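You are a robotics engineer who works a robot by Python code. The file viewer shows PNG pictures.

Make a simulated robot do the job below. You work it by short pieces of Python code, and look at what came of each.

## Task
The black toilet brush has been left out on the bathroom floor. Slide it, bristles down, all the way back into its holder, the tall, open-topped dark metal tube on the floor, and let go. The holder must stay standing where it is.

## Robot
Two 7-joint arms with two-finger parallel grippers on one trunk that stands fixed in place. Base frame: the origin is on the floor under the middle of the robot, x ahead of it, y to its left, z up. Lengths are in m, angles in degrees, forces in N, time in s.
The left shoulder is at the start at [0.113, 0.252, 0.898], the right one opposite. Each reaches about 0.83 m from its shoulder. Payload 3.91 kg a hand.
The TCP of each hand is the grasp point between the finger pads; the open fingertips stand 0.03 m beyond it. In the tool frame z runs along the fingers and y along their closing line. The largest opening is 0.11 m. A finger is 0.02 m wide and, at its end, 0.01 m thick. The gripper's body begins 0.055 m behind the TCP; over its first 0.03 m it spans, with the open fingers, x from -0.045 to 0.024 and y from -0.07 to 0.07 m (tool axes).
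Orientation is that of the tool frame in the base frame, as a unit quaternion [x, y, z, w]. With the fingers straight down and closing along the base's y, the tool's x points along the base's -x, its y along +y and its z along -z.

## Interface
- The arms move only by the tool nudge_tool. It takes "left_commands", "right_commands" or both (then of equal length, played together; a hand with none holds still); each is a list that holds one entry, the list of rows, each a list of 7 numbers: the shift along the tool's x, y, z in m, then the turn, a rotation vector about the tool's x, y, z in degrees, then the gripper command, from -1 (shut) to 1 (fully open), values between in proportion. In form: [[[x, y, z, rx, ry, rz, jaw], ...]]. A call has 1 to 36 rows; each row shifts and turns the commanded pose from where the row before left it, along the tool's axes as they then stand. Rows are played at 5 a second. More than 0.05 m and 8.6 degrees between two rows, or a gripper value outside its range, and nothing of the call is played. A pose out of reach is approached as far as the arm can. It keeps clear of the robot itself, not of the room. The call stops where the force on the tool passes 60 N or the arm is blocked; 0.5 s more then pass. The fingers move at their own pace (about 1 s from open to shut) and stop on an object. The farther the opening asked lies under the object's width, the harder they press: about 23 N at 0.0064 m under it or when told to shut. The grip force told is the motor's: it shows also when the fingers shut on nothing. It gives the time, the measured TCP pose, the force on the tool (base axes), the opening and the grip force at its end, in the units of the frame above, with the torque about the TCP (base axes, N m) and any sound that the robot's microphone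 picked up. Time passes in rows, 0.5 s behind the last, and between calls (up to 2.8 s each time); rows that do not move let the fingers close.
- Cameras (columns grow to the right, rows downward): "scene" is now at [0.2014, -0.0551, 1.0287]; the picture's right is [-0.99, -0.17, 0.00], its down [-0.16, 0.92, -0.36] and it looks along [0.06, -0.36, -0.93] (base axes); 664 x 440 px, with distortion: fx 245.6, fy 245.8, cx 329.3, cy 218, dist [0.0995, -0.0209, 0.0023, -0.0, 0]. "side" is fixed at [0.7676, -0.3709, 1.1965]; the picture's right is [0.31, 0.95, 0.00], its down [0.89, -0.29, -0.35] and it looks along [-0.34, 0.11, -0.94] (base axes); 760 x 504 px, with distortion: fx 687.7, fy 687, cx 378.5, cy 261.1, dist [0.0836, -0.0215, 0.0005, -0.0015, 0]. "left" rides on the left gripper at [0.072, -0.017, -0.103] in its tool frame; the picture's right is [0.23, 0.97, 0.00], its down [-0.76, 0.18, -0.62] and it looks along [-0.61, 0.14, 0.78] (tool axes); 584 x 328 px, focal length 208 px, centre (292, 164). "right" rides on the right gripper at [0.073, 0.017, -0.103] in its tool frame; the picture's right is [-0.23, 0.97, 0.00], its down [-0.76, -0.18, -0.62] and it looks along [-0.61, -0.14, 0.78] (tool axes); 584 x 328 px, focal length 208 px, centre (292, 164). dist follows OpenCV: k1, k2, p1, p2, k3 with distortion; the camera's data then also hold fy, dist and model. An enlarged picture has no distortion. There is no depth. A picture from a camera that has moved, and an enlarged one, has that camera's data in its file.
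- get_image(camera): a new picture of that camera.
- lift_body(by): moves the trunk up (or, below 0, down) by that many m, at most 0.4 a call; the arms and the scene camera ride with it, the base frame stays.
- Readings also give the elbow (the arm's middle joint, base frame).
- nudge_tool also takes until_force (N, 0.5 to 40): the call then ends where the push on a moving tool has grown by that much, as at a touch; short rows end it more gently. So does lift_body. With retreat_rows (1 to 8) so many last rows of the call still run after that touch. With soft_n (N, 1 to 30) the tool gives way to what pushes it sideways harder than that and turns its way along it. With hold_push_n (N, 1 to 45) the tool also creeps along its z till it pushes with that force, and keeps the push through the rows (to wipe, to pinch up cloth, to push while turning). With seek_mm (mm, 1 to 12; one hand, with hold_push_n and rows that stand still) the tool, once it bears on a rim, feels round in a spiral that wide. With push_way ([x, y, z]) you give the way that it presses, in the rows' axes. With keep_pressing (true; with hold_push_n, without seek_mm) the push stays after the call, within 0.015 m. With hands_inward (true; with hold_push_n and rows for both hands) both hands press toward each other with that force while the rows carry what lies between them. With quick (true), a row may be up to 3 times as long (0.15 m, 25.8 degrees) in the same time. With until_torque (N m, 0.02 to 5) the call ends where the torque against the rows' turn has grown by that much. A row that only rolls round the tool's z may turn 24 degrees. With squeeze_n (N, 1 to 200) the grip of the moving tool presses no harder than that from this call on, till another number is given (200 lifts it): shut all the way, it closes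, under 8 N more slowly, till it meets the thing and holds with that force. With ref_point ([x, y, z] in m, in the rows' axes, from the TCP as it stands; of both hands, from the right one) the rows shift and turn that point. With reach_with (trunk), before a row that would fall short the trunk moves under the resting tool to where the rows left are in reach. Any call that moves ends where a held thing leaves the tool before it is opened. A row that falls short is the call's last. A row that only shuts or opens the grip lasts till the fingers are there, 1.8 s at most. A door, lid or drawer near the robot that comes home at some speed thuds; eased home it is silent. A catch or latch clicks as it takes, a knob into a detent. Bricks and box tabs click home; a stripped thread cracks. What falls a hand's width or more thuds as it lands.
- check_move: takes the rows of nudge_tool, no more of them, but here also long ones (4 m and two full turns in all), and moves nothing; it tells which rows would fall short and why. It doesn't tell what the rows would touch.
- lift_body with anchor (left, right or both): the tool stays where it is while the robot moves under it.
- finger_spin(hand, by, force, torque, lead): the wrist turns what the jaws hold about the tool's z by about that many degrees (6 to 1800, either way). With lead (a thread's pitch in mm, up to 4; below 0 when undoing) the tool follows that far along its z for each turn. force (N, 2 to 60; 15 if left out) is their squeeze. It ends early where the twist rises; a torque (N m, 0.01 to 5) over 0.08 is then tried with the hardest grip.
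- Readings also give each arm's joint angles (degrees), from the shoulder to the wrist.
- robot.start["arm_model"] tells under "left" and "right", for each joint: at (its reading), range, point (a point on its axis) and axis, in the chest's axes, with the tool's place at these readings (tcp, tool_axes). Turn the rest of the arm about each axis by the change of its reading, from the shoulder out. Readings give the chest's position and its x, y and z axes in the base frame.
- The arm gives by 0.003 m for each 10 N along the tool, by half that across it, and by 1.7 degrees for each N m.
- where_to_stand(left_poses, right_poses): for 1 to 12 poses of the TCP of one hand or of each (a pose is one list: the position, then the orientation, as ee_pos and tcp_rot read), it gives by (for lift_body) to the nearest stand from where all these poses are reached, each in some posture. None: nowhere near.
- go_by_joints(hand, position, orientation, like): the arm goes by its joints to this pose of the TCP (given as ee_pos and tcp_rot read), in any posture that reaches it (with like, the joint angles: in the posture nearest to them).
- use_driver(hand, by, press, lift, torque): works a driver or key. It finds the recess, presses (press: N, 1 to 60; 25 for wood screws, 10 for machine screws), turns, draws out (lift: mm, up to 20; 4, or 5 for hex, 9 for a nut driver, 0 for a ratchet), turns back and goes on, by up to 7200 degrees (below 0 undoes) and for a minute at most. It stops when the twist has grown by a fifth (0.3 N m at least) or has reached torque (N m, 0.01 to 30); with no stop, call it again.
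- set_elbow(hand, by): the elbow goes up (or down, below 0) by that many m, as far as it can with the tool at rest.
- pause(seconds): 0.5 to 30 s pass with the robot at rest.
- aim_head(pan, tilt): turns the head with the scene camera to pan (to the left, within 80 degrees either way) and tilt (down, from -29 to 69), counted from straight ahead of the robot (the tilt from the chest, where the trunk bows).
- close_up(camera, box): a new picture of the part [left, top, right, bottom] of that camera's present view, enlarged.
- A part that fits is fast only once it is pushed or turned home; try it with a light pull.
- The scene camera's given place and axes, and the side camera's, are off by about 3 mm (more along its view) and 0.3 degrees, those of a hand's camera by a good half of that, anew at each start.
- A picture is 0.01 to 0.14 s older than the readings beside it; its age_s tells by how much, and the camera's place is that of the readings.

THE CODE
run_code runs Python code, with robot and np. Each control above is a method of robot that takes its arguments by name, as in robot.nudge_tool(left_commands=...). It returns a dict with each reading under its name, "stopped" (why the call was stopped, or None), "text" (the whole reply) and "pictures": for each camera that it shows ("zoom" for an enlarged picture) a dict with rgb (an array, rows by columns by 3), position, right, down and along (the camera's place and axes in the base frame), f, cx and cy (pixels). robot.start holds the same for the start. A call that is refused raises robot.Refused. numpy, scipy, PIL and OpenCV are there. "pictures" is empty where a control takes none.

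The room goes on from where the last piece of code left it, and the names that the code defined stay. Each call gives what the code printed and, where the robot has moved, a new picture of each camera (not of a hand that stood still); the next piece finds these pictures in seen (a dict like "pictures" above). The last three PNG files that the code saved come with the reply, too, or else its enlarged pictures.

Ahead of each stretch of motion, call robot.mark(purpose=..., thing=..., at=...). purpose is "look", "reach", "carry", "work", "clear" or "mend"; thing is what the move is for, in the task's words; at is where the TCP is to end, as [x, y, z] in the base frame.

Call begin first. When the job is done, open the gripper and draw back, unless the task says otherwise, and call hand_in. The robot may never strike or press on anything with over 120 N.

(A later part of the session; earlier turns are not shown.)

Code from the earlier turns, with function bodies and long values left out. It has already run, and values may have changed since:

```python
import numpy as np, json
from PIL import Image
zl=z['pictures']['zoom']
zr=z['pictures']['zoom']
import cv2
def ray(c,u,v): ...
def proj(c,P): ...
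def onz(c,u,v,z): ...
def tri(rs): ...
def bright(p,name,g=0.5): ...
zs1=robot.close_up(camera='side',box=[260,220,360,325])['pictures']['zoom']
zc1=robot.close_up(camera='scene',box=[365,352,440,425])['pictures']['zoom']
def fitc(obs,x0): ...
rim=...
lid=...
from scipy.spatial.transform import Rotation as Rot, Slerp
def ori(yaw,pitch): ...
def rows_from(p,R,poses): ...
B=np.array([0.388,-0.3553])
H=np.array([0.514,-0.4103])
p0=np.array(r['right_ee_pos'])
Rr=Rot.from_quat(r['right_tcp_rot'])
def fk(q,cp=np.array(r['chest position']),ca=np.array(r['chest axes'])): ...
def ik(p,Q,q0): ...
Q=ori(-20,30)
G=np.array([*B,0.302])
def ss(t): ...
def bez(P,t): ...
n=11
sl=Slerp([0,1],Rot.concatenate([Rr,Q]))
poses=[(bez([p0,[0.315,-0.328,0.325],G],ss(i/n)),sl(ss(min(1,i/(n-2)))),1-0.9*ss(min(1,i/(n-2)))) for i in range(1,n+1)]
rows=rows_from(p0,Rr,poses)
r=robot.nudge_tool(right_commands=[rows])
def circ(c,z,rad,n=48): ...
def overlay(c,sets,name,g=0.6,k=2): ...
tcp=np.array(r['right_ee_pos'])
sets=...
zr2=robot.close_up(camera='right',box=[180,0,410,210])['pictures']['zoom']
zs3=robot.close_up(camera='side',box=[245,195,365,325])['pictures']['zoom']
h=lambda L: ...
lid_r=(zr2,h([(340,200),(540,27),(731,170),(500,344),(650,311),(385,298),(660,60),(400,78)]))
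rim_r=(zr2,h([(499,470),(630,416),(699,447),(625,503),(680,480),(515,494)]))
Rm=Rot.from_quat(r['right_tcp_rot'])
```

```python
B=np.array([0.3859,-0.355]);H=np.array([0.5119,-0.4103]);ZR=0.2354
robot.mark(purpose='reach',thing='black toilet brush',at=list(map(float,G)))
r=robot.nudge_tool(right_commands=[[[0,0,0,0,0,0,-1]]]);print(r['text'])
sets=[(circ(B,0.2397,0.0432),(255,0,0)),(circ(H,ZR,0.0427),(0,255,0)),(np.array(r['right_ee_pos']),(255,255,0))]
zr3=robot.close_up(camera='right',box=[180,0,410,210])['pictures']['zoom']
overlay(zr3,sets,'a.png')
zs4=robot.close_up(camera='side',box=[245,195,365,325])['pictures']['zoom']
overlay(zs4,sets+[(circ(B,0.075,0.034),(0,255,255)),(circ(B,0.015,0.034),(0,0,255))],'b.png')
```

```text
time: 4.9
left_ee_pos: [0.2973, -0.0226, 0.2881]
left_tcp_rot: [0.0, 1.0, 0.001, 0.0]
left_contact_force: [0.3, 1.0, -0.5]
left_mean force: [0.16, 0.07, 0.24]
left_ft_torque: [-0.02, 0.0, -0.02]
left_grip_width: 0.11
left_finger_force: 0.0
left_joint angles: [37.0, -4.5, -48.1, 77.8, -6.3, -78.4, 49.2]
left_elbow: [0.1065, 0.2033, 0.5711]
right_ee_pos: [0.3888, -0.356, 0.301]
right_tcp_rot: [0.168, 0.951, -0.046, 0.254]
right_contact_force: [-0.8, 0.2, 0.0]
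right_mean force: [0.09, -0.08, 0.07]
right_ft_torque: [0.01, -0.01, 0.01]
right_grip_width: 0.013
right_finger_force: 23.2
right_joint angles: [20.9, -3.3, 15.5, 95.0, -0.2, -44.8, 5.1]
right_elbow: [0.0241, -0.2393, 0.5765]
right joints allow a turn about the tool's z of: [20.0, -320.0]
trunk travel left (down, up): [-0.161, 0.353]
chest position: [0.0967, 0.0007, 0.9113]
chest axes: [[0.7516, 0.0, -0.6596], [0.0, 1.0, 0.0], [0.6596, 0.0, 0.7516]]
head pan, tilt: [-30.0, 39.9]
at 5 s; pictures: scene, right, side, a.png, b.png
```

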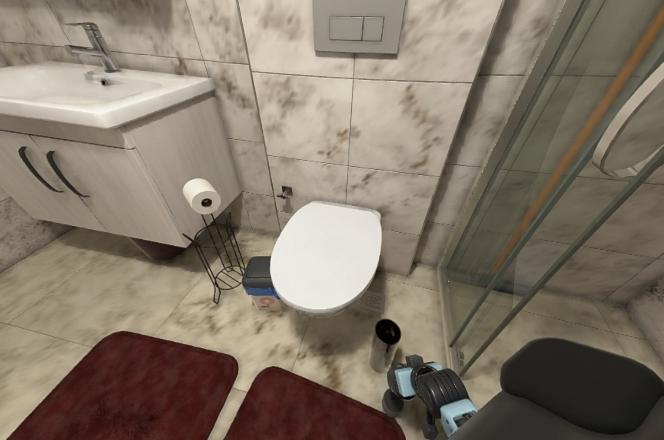

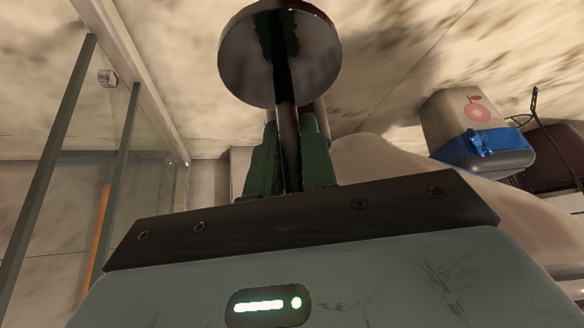

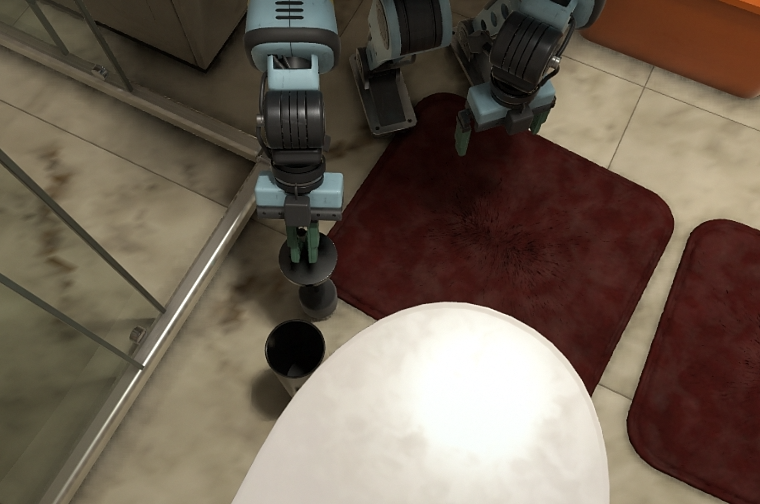

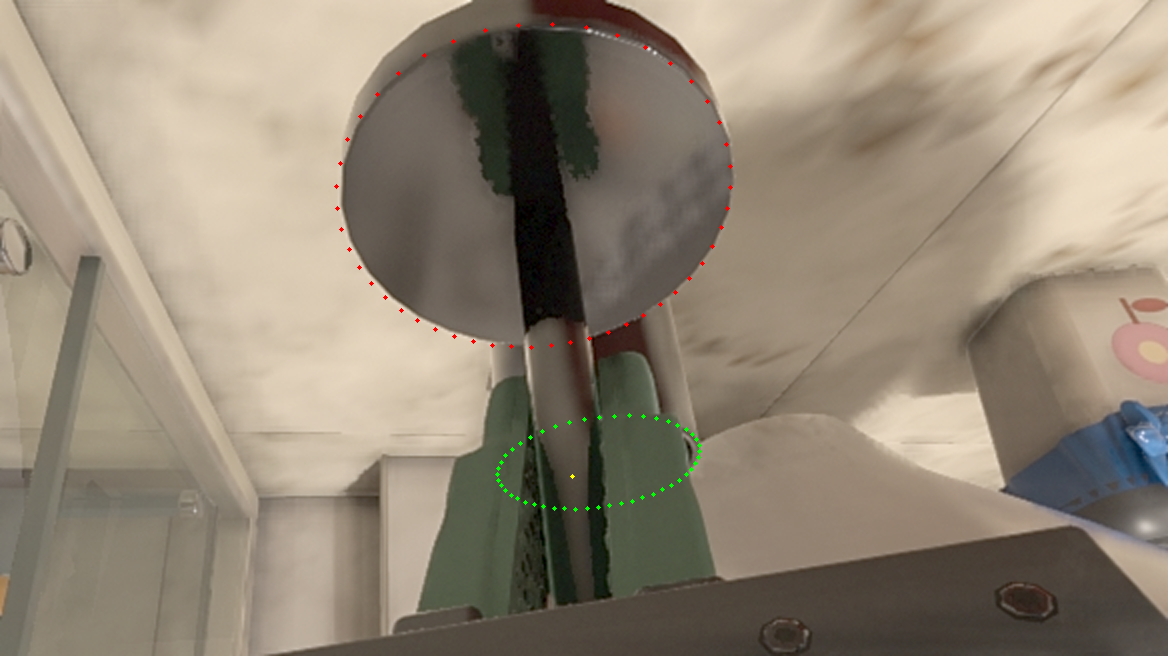

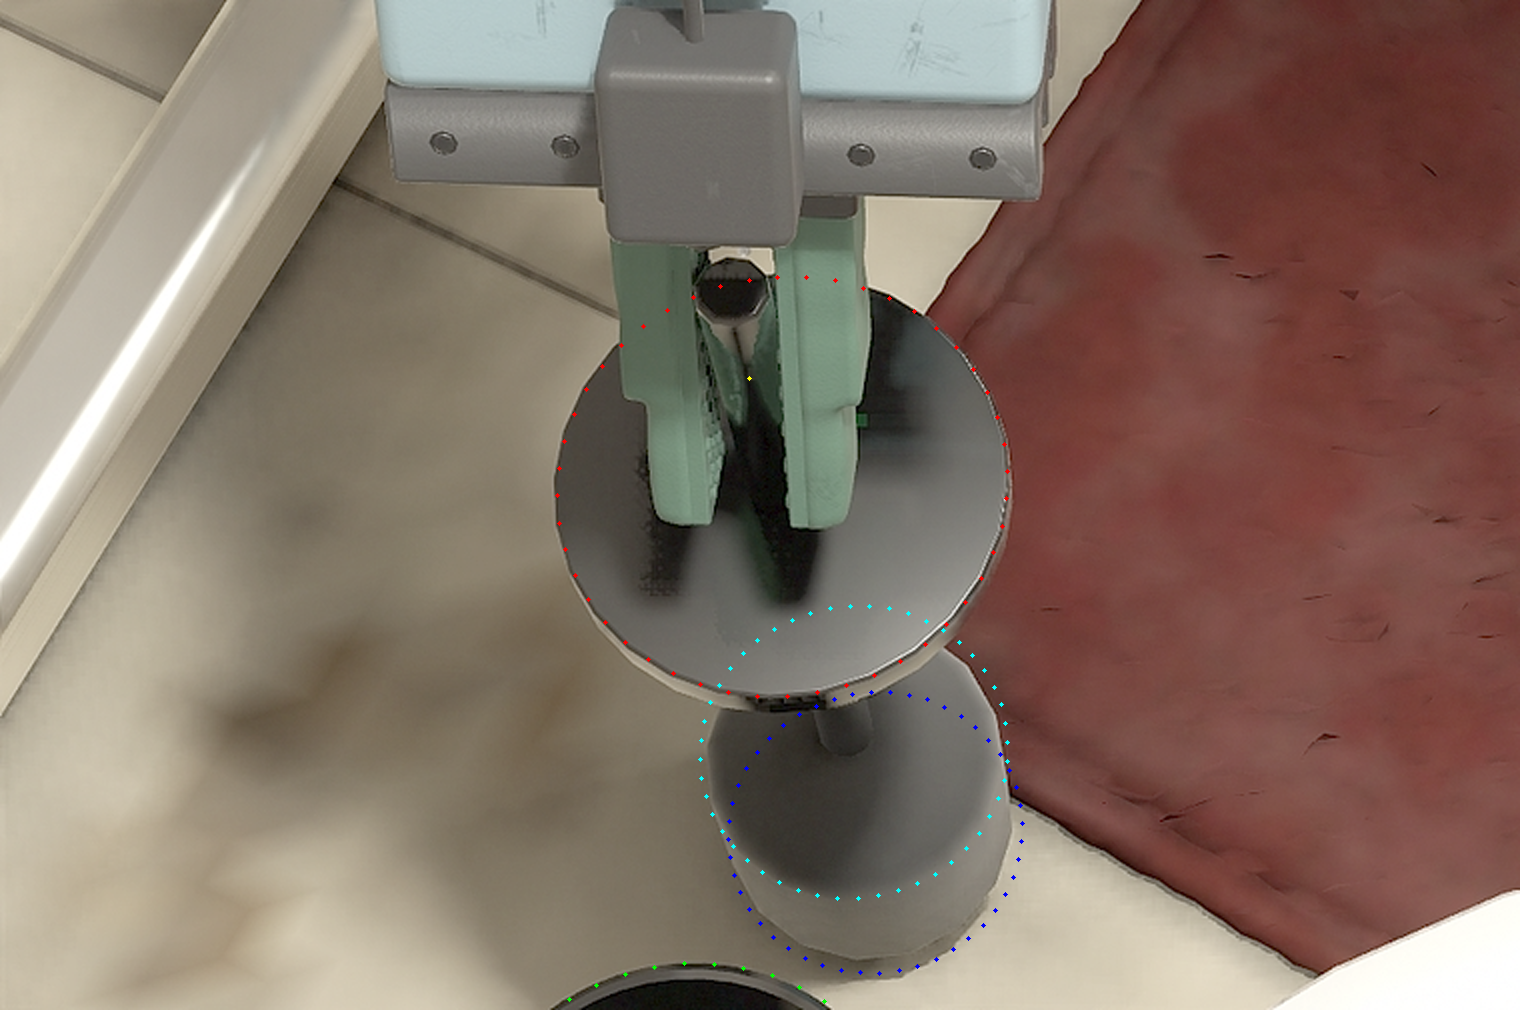

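```python
g_tcp=np.array(r['right_ee_pos']);g_R=Rot.from_quat(r['right_tcp_rot'])
D=H-(B+[0,0.0005]);L=np.linalg.norm(D);u=D/L
ctrl=[(0,0),(0,0.15),(0,0.28),(0.03,0.30),(L*0.95,0.285),(L,0.255)]
tt=np.linspace(0,1,400);C=np.array([bez(ctrl,t) for t in tt])
arc=np.r_[0,np.cumsum(np.linalg.norm(np.diff(C,axis=0),axis=1))]
n=18
pts=[np.array([np.interp(ss(i/n)*arc[-1],arc,C[:,k]) for k in (0,1)]) for i in range(1,n+1)]
gap=[np.hypot(max(0,L-a-0.078),max(0,b-ZR)) for a,b in pts]
print(np.array(pts).T,min(gap))
poses=[(G+[*(u*a),b],Q,-1) for a,b in pts]
rows=rows_from(G,Q,poses)
c=robot.check_move(right_commands=[rows])['text'];print(c)
if 'every row is in reach' in c and min(gap)>0.015:
    cmd=poses[-1][0]
    robot.mark(purpose='carry',thing='black toilet brush',at=list(map(float,cmd)))
    r=robot.nudge_tool(right_commands=[rows]);print(r['text'])
```

```text
[[0.     0.     0.     0.0001 0.0003 0.0008 0.002  0.0042 0.0083 0.0157
  0.0285 0.049  0.0743 0.0981 0.1172 0.1304 0.1366 0.1378]
 [0.0034 0.0131 0.0283 0.0482 0.0721 0.0991 0.1284 0.1592 0.1907 0.2215
  0.2495 0.2702 0.2789 0.2784 0.273  0.2655 0.2582 0.255 ]] 0.019600000000000006
every row is in reach
time: 8.8
left_ee_pos: [0.2973, -0.0226, 0.288]
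left_tcp_rot: [0.0, 1.0, 0.001, 0.0]
left_contact_force: [0.2, 0.4, 0.3]
left_ft_torque: [0.0, -0.02, 0.0]
left_grip_width: 0.11
left_finger_force: 0.1
left_joint angles: [37.0, -4.5, -48.1, 77.8, -6.3, -78.4, 49.2]
left_elbow: [0.1065, 0.2033, 0.5711]
right_ee_pos: [0.5142, -0.4112, 0.5553]
right_tcp_rot: [0.168, 0.951, -0.046, 0.255]
right_contact_force: [-0.8, 0.7, -1.5]
right_ft_torque: [0.01, 0.0, -0.04]
right_grip_width: 0.013
right_finger_force: 23.3
right_joint angles: [45.2, 8.2, 17.9, 118.1, 4.8, -94.1, 4.8]
right_elbow: [0.1643, -0.3066, 0.5737]
right joints allow a turn about the tool's z of: [80.0, -240.0]
trunk travel left (down, up): [-0.161, 0.353]
chest position: [0.0968, 0.0006, 0.9112]
chest axes: [[0.7515, 0.0, -0.6597], [0.0, 1.0, 0.0001], [0.6597, 0.0, 0.7515]]
head pan, tilt: [-30.0, 39.9]
at 9 s; pictures: scene, right, side
```

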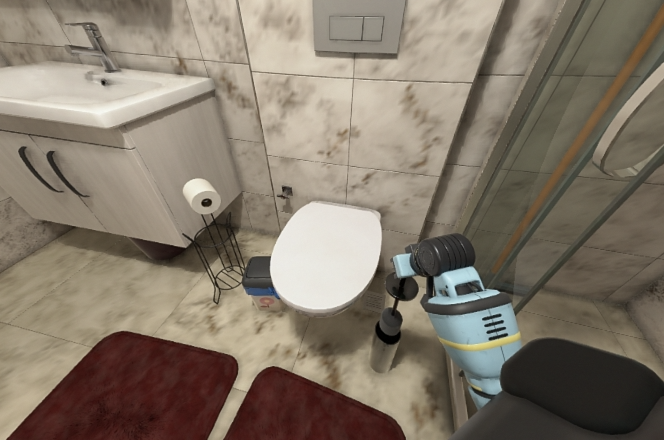

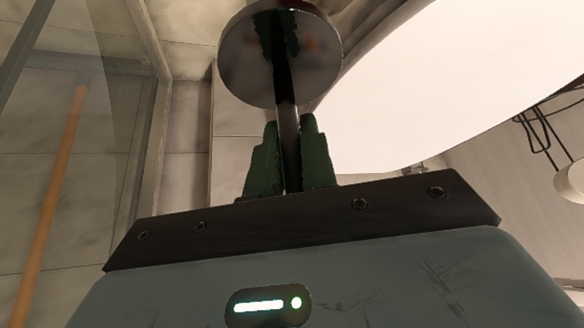

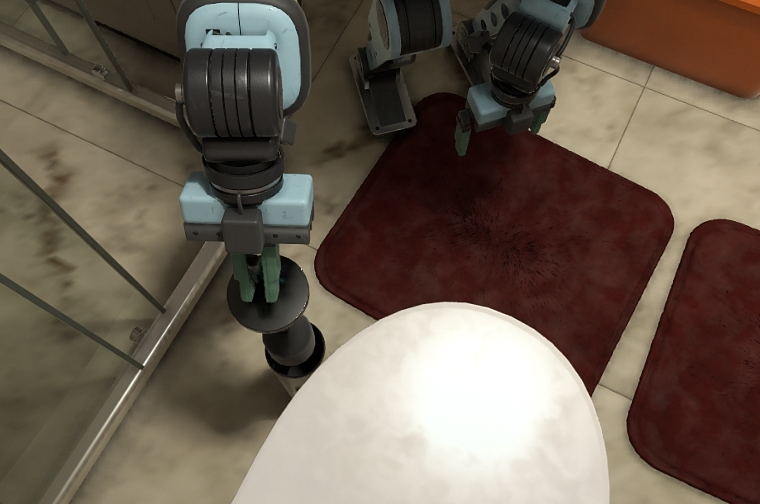

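```python
dz=r['right_ee_pos'][2]-g_tcp[2]
zs5=robot.close_up(camera='side',box=[240,295,345,395])['pictures']['zoom']
overlay(zs5,[(circ(H,ZR,0.0427),(0,255,0)),(circ(H,dz+0.075,0.033),(0,255,255)),(circ(H,dz+0.025,0.033),(0,0,255)),(circ(H,dz+0.2397,0.0432),(255,0,0))],'a.png',g=0.5)
zc5=robot.close_up(camera='scene',box=[355,290,425,360])['pictures']['zoom']
Hc=np.array([0.514,-0.4105]);oz=0.2443-ZR
overlay(zc5,[(circ(Hc,ZR+oz,0.0421),(0,255,0)),(circ(Hc,oz+dz+0.075,0.033),(0,255,255)),(circ(Hc,oz+dz+0.025,0.033),(0,0,255)),(circ(Hc,oz+dz+0.2397,0.0432),(255,0,0)),(circ(Hc,oz+dz+0.0857,0.006,8),(255,255,0))],'b.png',g=0.5)
Bc=np.array([0.3887,-0.3552])
overlay(zc1,[(circ(Bc,oz+0.075,0.033),(0,255,255)),(circ(Bc,oz+0.025,0.033),(0,0,255)),(circ(Bc,oz+0.2397,0.0432),(255,0,0)),(circ(Bc,oz+0.0857,0.006,8),(255,255,0))],'c.png',g=0.5)
```

```text
at 9 s; pictures: a.png, b.png, c.png
```

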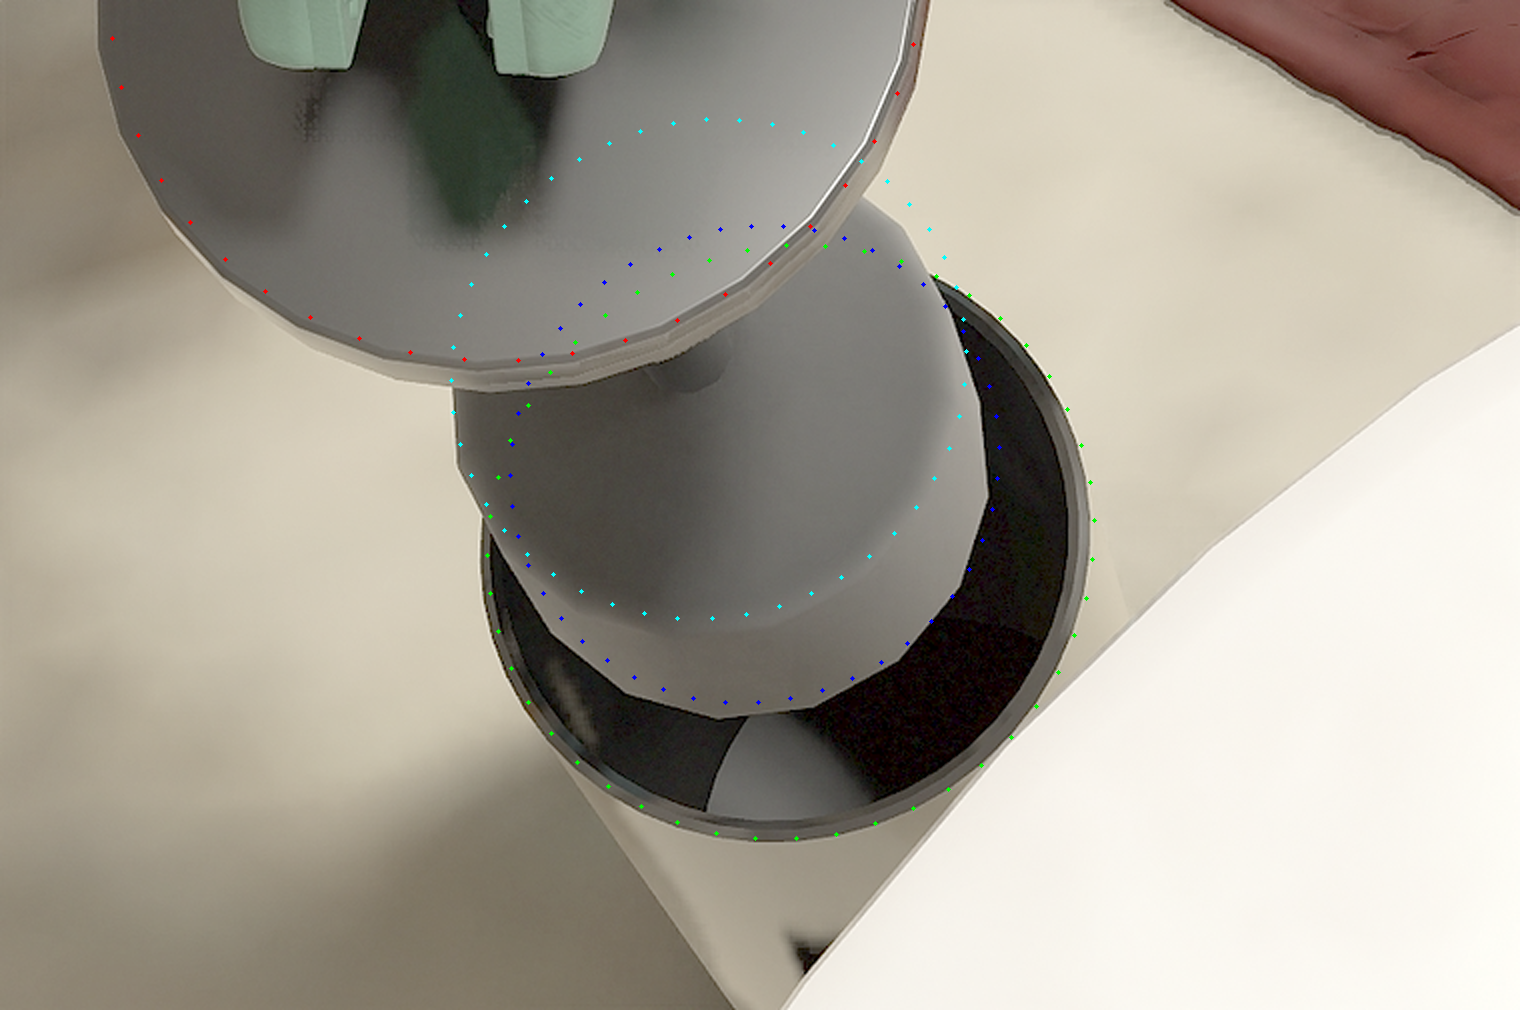

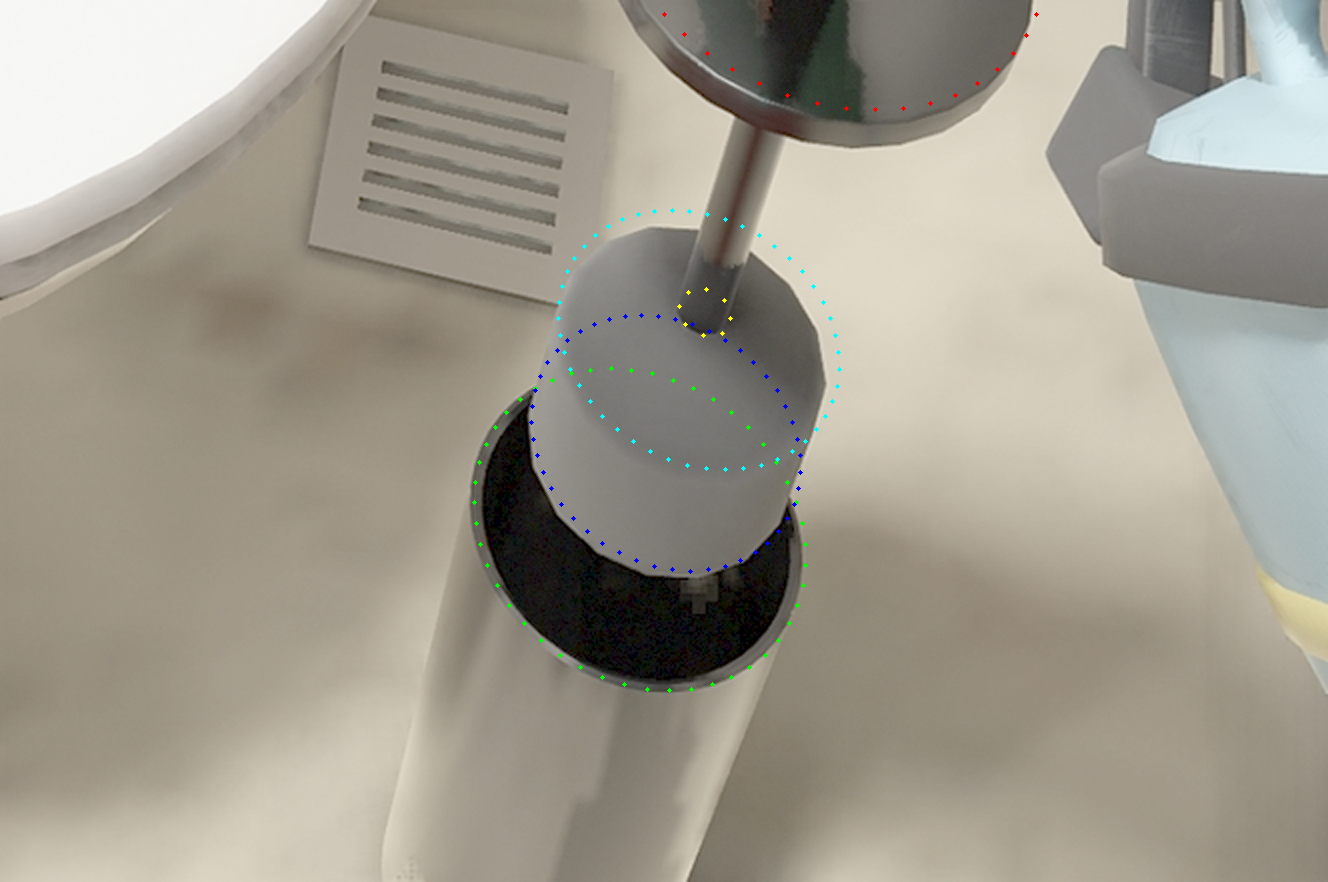

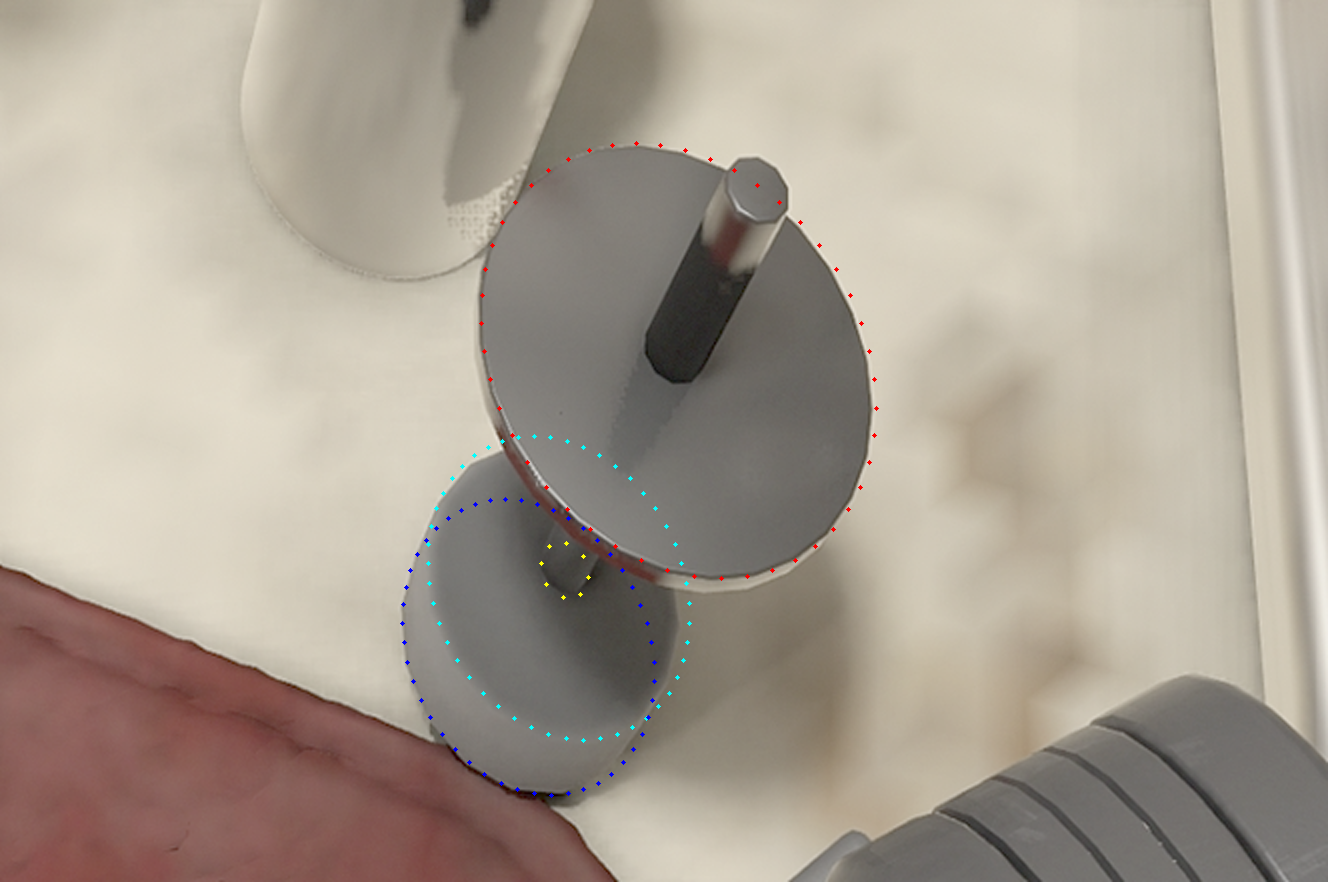

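```python
def show(r): print(r['stopped'],r['time'],r['right_ee_pos'],r['right_tcp_rot'],r['right_contact_force'],r.get('right_mean force'),r['right_ft_torque'],r['right_grip_width'])
def down(ds,j=-1): return [[*map(float,Q.inv().apply([0,0,-d])),0,0,0,j] for d in ds]
robot.mark(purpose='carry',thing='black toilet brush',at=[float(cmd[0]),float(cmd[1]),0.305])
r=robot.nudge_tool(right_commands=[down([0.005]*11)],until_force=4);show(r)
if r['stopped'] is None and r['right_ee_pos'][2]<0.503:
    n=12;t=np.arange(n+1)/n;prof=0.17*(0.3*t+0.7*ss(t))
    r=robot.nudge_tool(right_commands=[down(np.diff(prof))]);show(r)
print(r['text'])
zs6=robot.close_up(camera='side',box=[235,290,355,410])['pictures']['zoom']
overlay(zs6,[(circ(H,ZR,0.0427),(0,255,0))],'a.png',g=0.5,k=1)
zc6=robot.close_up(camera='scene',box=[350,300,430,380])['pictures']['zoom']
overlay(zc6,[(circ(Hc,ZR+oz,0.0421),(0,255,0))],'b.png',g=0.5,k=1)
```

```text
None 11.4 [0.5144, -0.4122, 0.502] [0.168, 0.951, -0.046, 0.255] [0.1, -0.5, -1.5] None [-0.03, -0.03, 0.0] 0.013
None 14.1 [0.5151, -0.4129, 0.3304] [0.168, 0.951, -0.046, 0.255] [-0.4, 0.6, -2.0] None [-0.02, 0.03, 0.02] 0.013
time: 14.1
left_ee_pos: [0.2973, -0.0226, 0.288]
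left_tcp_rot: [0.0, 1.0, 0.001, 0.0]
left_contact_force: [-0.4, 0.4, 0.0]
left_ft_torque: [-0.01, 0.03, 0.0]
left_grip_width: 0.11
left_finger_force: 0.1
left_joint angles: [37.0, -4.5, -48.1, 77.9, -6.3, -78.5, 49.2]
left_elbow: [0.1065, 0.2033, 0.5711]
right_ee_pos: [0.5151, -0.4129, 0.3304]
right_tcp_rot: [0.168, 0.951, -0.046, 0.255]
right_contact_force: [-0.4, 0.6, -2.0]
right_ft_torque: [-0.02, 0.03, 0.02]
right_grip_width: 0.013
right_finger_force: 23.2
right_joint angles: [40.8, 4.8, 16.4, 81.2, 2.8, -52.1, 3.8]
right_elbow: [0.1404, -0.2906, 0.5647]
right joints allow a turn about the tool's z of: [90.0, -310.0]
trunk travel left (down, up): [-0.161, 0.353]
chest position: [0.0969, 0.0006, 0.9109]
chest axes: [[0.7513, 0.0001, -0.66], [0.0, 1.0, 0.0001], [0.66, -0.0001, 0.7513]]
head pan, tilt: [-30.0, 39.9]
at 14 s; pictures: scene, right, side, a.png, b.png
```

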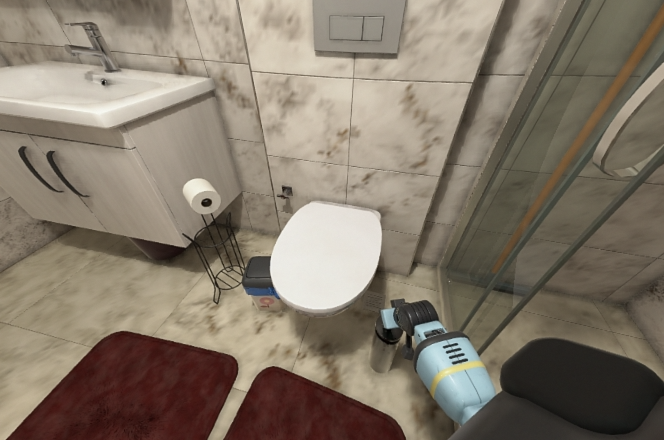

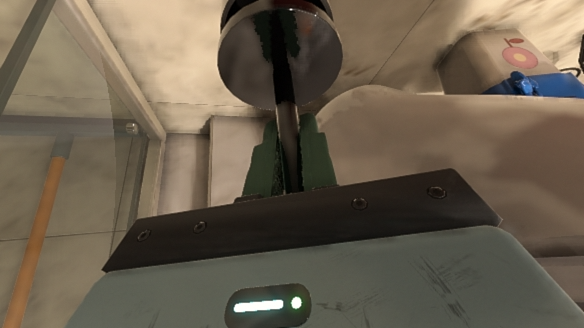

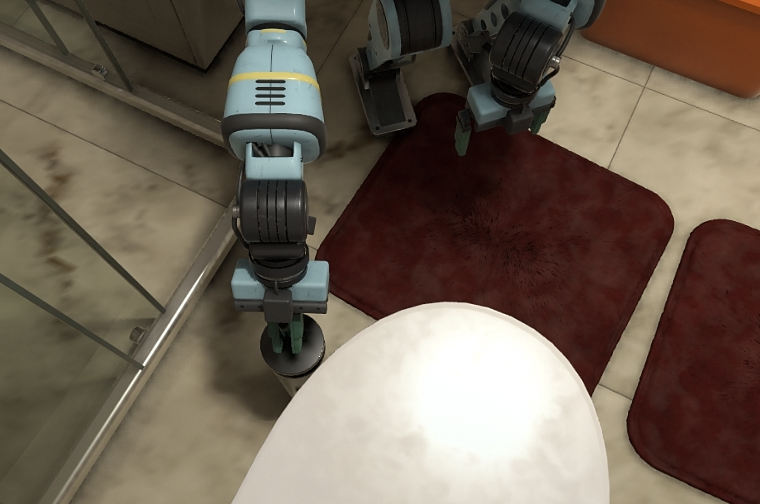

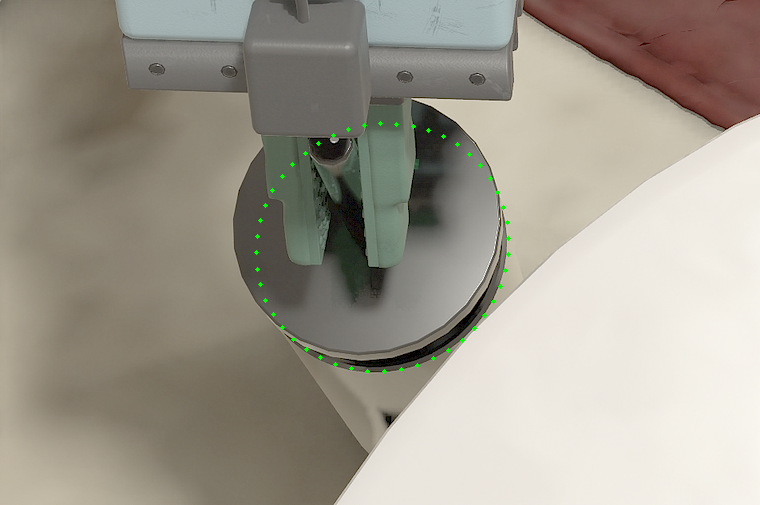

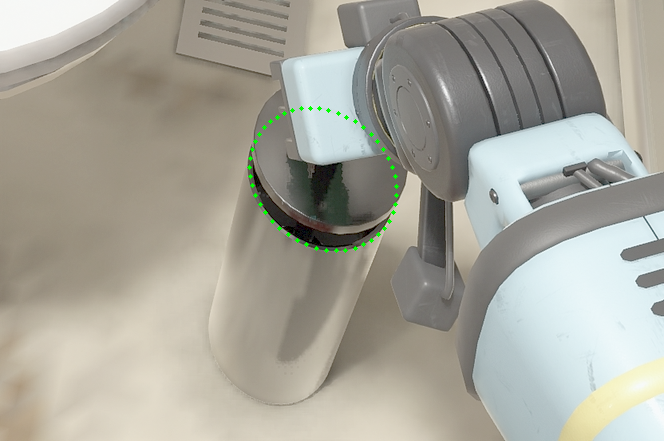

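```python
steps=[[-0.0002,0.0005,-0.005]]*3+[[0,0,-0.003]]+[[0,0,-0.002]]*9
rows=[[*map(float,Q.inv().apply(d)),0,0,0,-1] for d in steps]
r=robot.nudge_tool(right_commands=[rows],until_force=4);print(r['text'])
zs7=robot.close_up(camera='side',box=[235,290,355,410])['pictures']['zoom']
overlay(zs7,[(circ(H,ZR,0.0427),(0,255,0))],'a.png',g=0.5,k=1)
zc7=robot.close_up(camera='scene',box=[350,300,430,380])['pictures']['zoom']
bright(zc7,'b.png')
```

```text
time: 16.4
left_ee_pos: [0.2973, -0.0226, 0.2881]
left_tcp_rot: [0.0, 1.0, 0.001, 0.0]
left_contact_force: [-0.6, 1.3, -0.3]
left_ft_torque: [0.0, 0.0, 0.0]
left_grip_width: 0.11
left_finger_force: 0.1
left_joint angles: [37.0, -4.5, -48.1, 77.9, -6.3, -78.5, 49.2]
left_elbow: [0.1065, 0.2033, 0.5711]
right_ee_pos: [0.5138, -0.4108, 0.3091]
right_tcp_rot: [0.167, 0.951, -0.045, 0.255]
right_contact_force: [0.1, 0.2, 0.9]
right_ft_torque: [0.02, 0.02, -0.07]
right_grip_width: 0.013
right_finger_force: 23.7
right_joint angles: [41.9, 4.8, 16.1, 75.9, 2.5, -47.8, 3.9]
right_elbow: [0.1449, -0.2864, 0.5662]
right joints allow a turn about the tool's z of: [110.0, -310.0]
trunk travel left (down, up): [-0.161, 0.353]
chest position: [0.0968, 0.0007, 0.9109]
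chest axes: [[0.7514, 0.0, -0.6599], [0.0, 1.0, 0.0], [0.6599, 0.0, 0.7514]]
head pan, tilt: [-30.0, 39.9]
stopped in row 9 (right hand): the force on the tool changed by as much as was asked; the commanded pose now lies on the row's line, as far along as the tool got
at 16 s; pictures: scene, right, side, a.png, b.png
```

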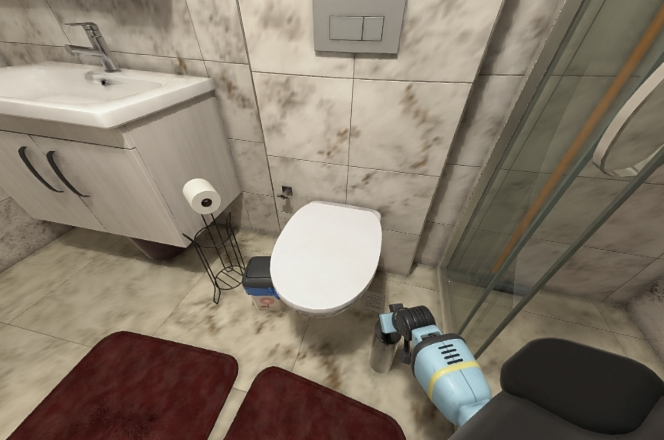

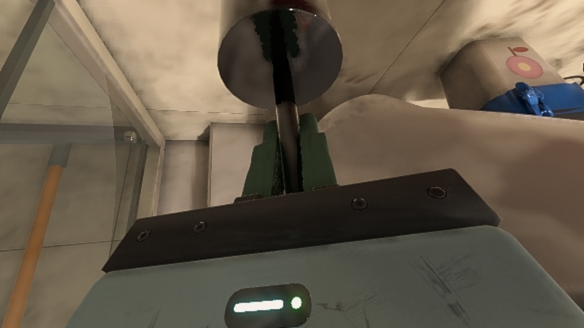

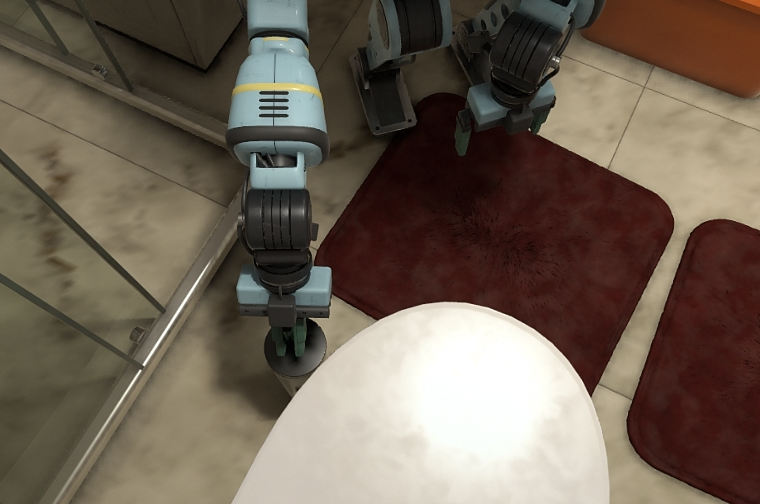

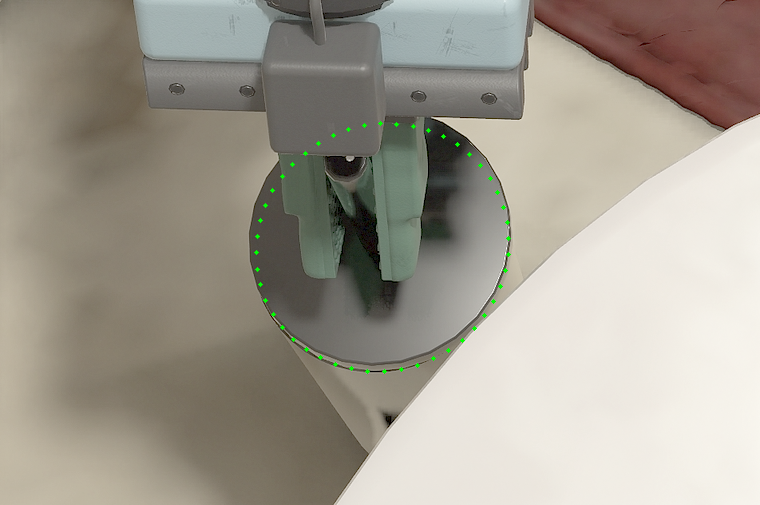

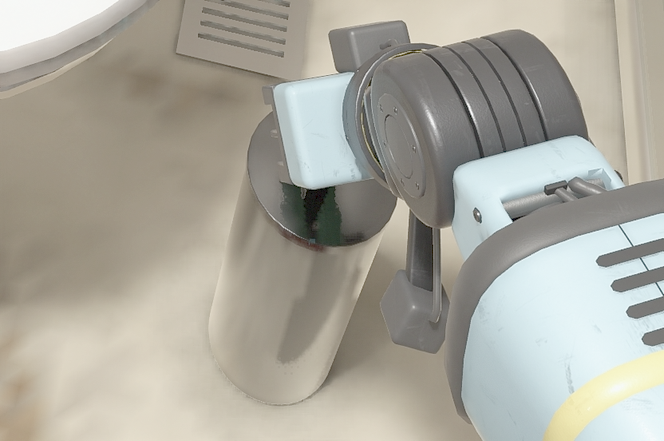

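```python
pc=np.array(r['right_ee_pos']);dv=np.array([-0.94*0.13,0.342*0.13,0.07])
robot.mark(purpose='clear',thing='black toilet brush',at=list(map(float,pc+dv)))
n=8;prof=np.diff(ss(np.arange(n+1)/n))
rows=[[0,0,0,0,0,0,0.0]]+[[*map(float,Q.inv().apply(dv*d)),0,0,0,min(1,0.25*(i+1))] for i,d in enumerate(prof)]
r=robot.nudge_tool(right_commands=[rows]);print(r['text'])
zs8=robot.close_up(camera='side',box=[235,290,355,410])['pictures']['zoom']
overlay(zs8,[(circ(H,ZR,0.0427),(0,255,0))],'a.png',g=0.5,k=1)
zc8=robot.close_up(camera='scene',box=[350,300,430,380])['pictures']['zoom']
bright(zc8,'b.png')
zr8=robot.close_up(camera='right',box=[220,30,370,190])['pictures']['zoom']
bright(zr8,'c.png',0.7)
```

```text
time: 19.0
left_ee_pos: [0.2973, -0.0226, 0.2881]
left_tcp_rot: [0.0, 1.0, 0.001, 0.0]
left_contact_force: [-1.0, -0.7, 0.1]
left_ft_torque: [0.0, -0.02, 0.01]
left_grip_width: 0.11
left_finger_force: 0.0
left_joint angles: [37.0, -4.5, -48.1, 77.9, -6.3, -78.5, 49.2]
left_elbow: [0.1065, 0.2033, 0.5711]
right_ee_pos: [0.3927, -0.366, 0.3791]
right_tcp_rot: [0.168, 0.951, -0.047, 0.255]
right_contact_force: [0.2, 1.0, 0.4]
right_ft_torque: [0.0, 0.0, 0.0]
right_grip_width: 0.1099
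right_finger_force: 0.1
right_joint angles: [18.1, -2.3, 16.0, 111.4, 1.5, -58.6, 5.1]
right_elbow: [0.0109, -0.25, 0.5819]
right joints allow a turn about the tool's z of: [20.0, -310.0]
trunk travel left (down, up): [-0.161, 0.353]
chest position: [0.0968, 0.0007, 0.911]
chest axes: [[0.7514, 0.0, -0.6599], [0.0, 1.0, 0.0], [0.6599, 0.0, 0.7514]]
head pan, tilt: [-30.0, 39.9]
at 19 s; pictures: scene, right, side, a.png, b.png, c.png
```

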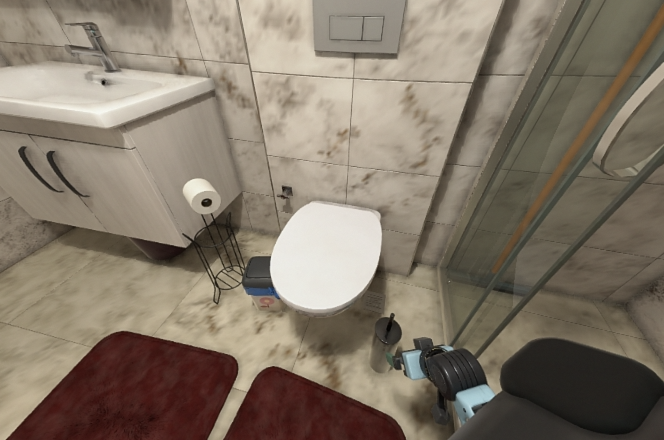

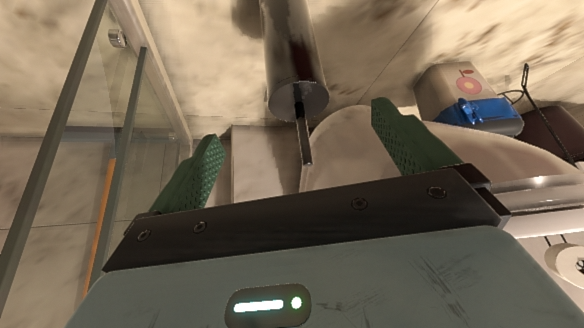

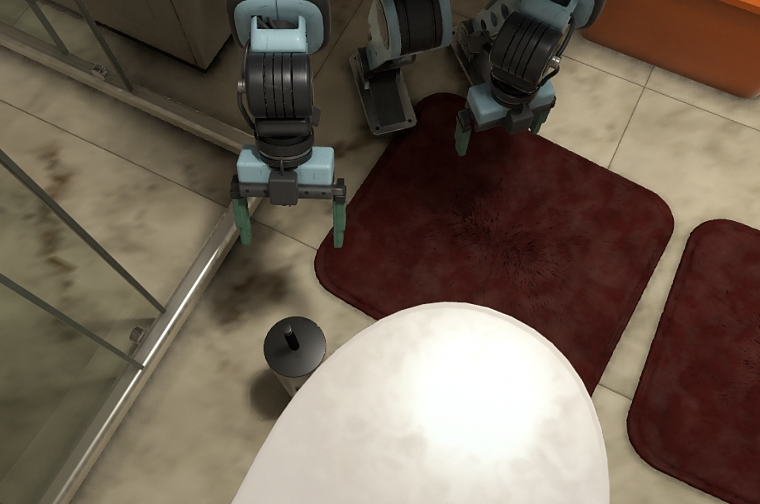

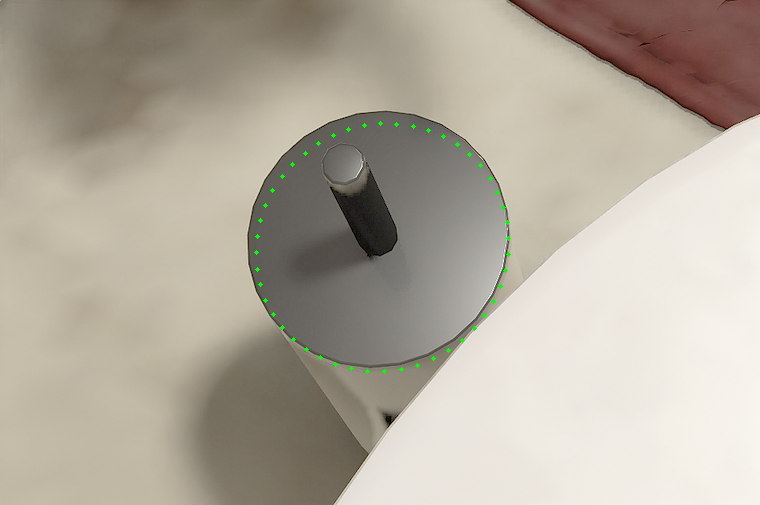

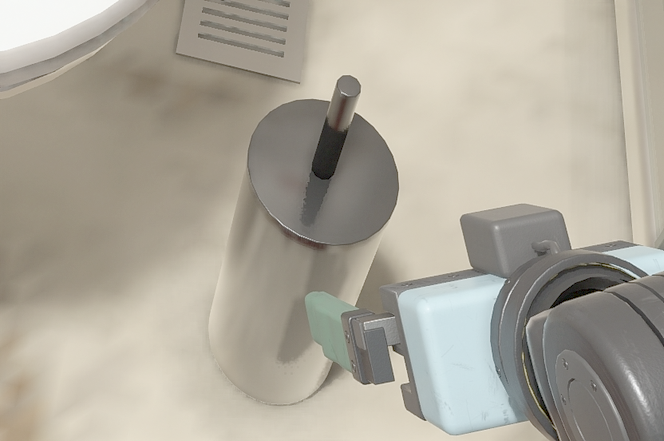

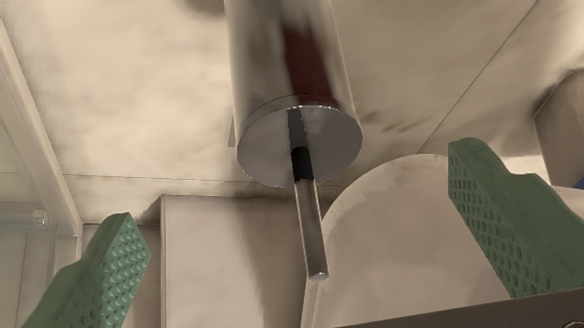

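Request:
hand_in()

```text
Handed in.
```

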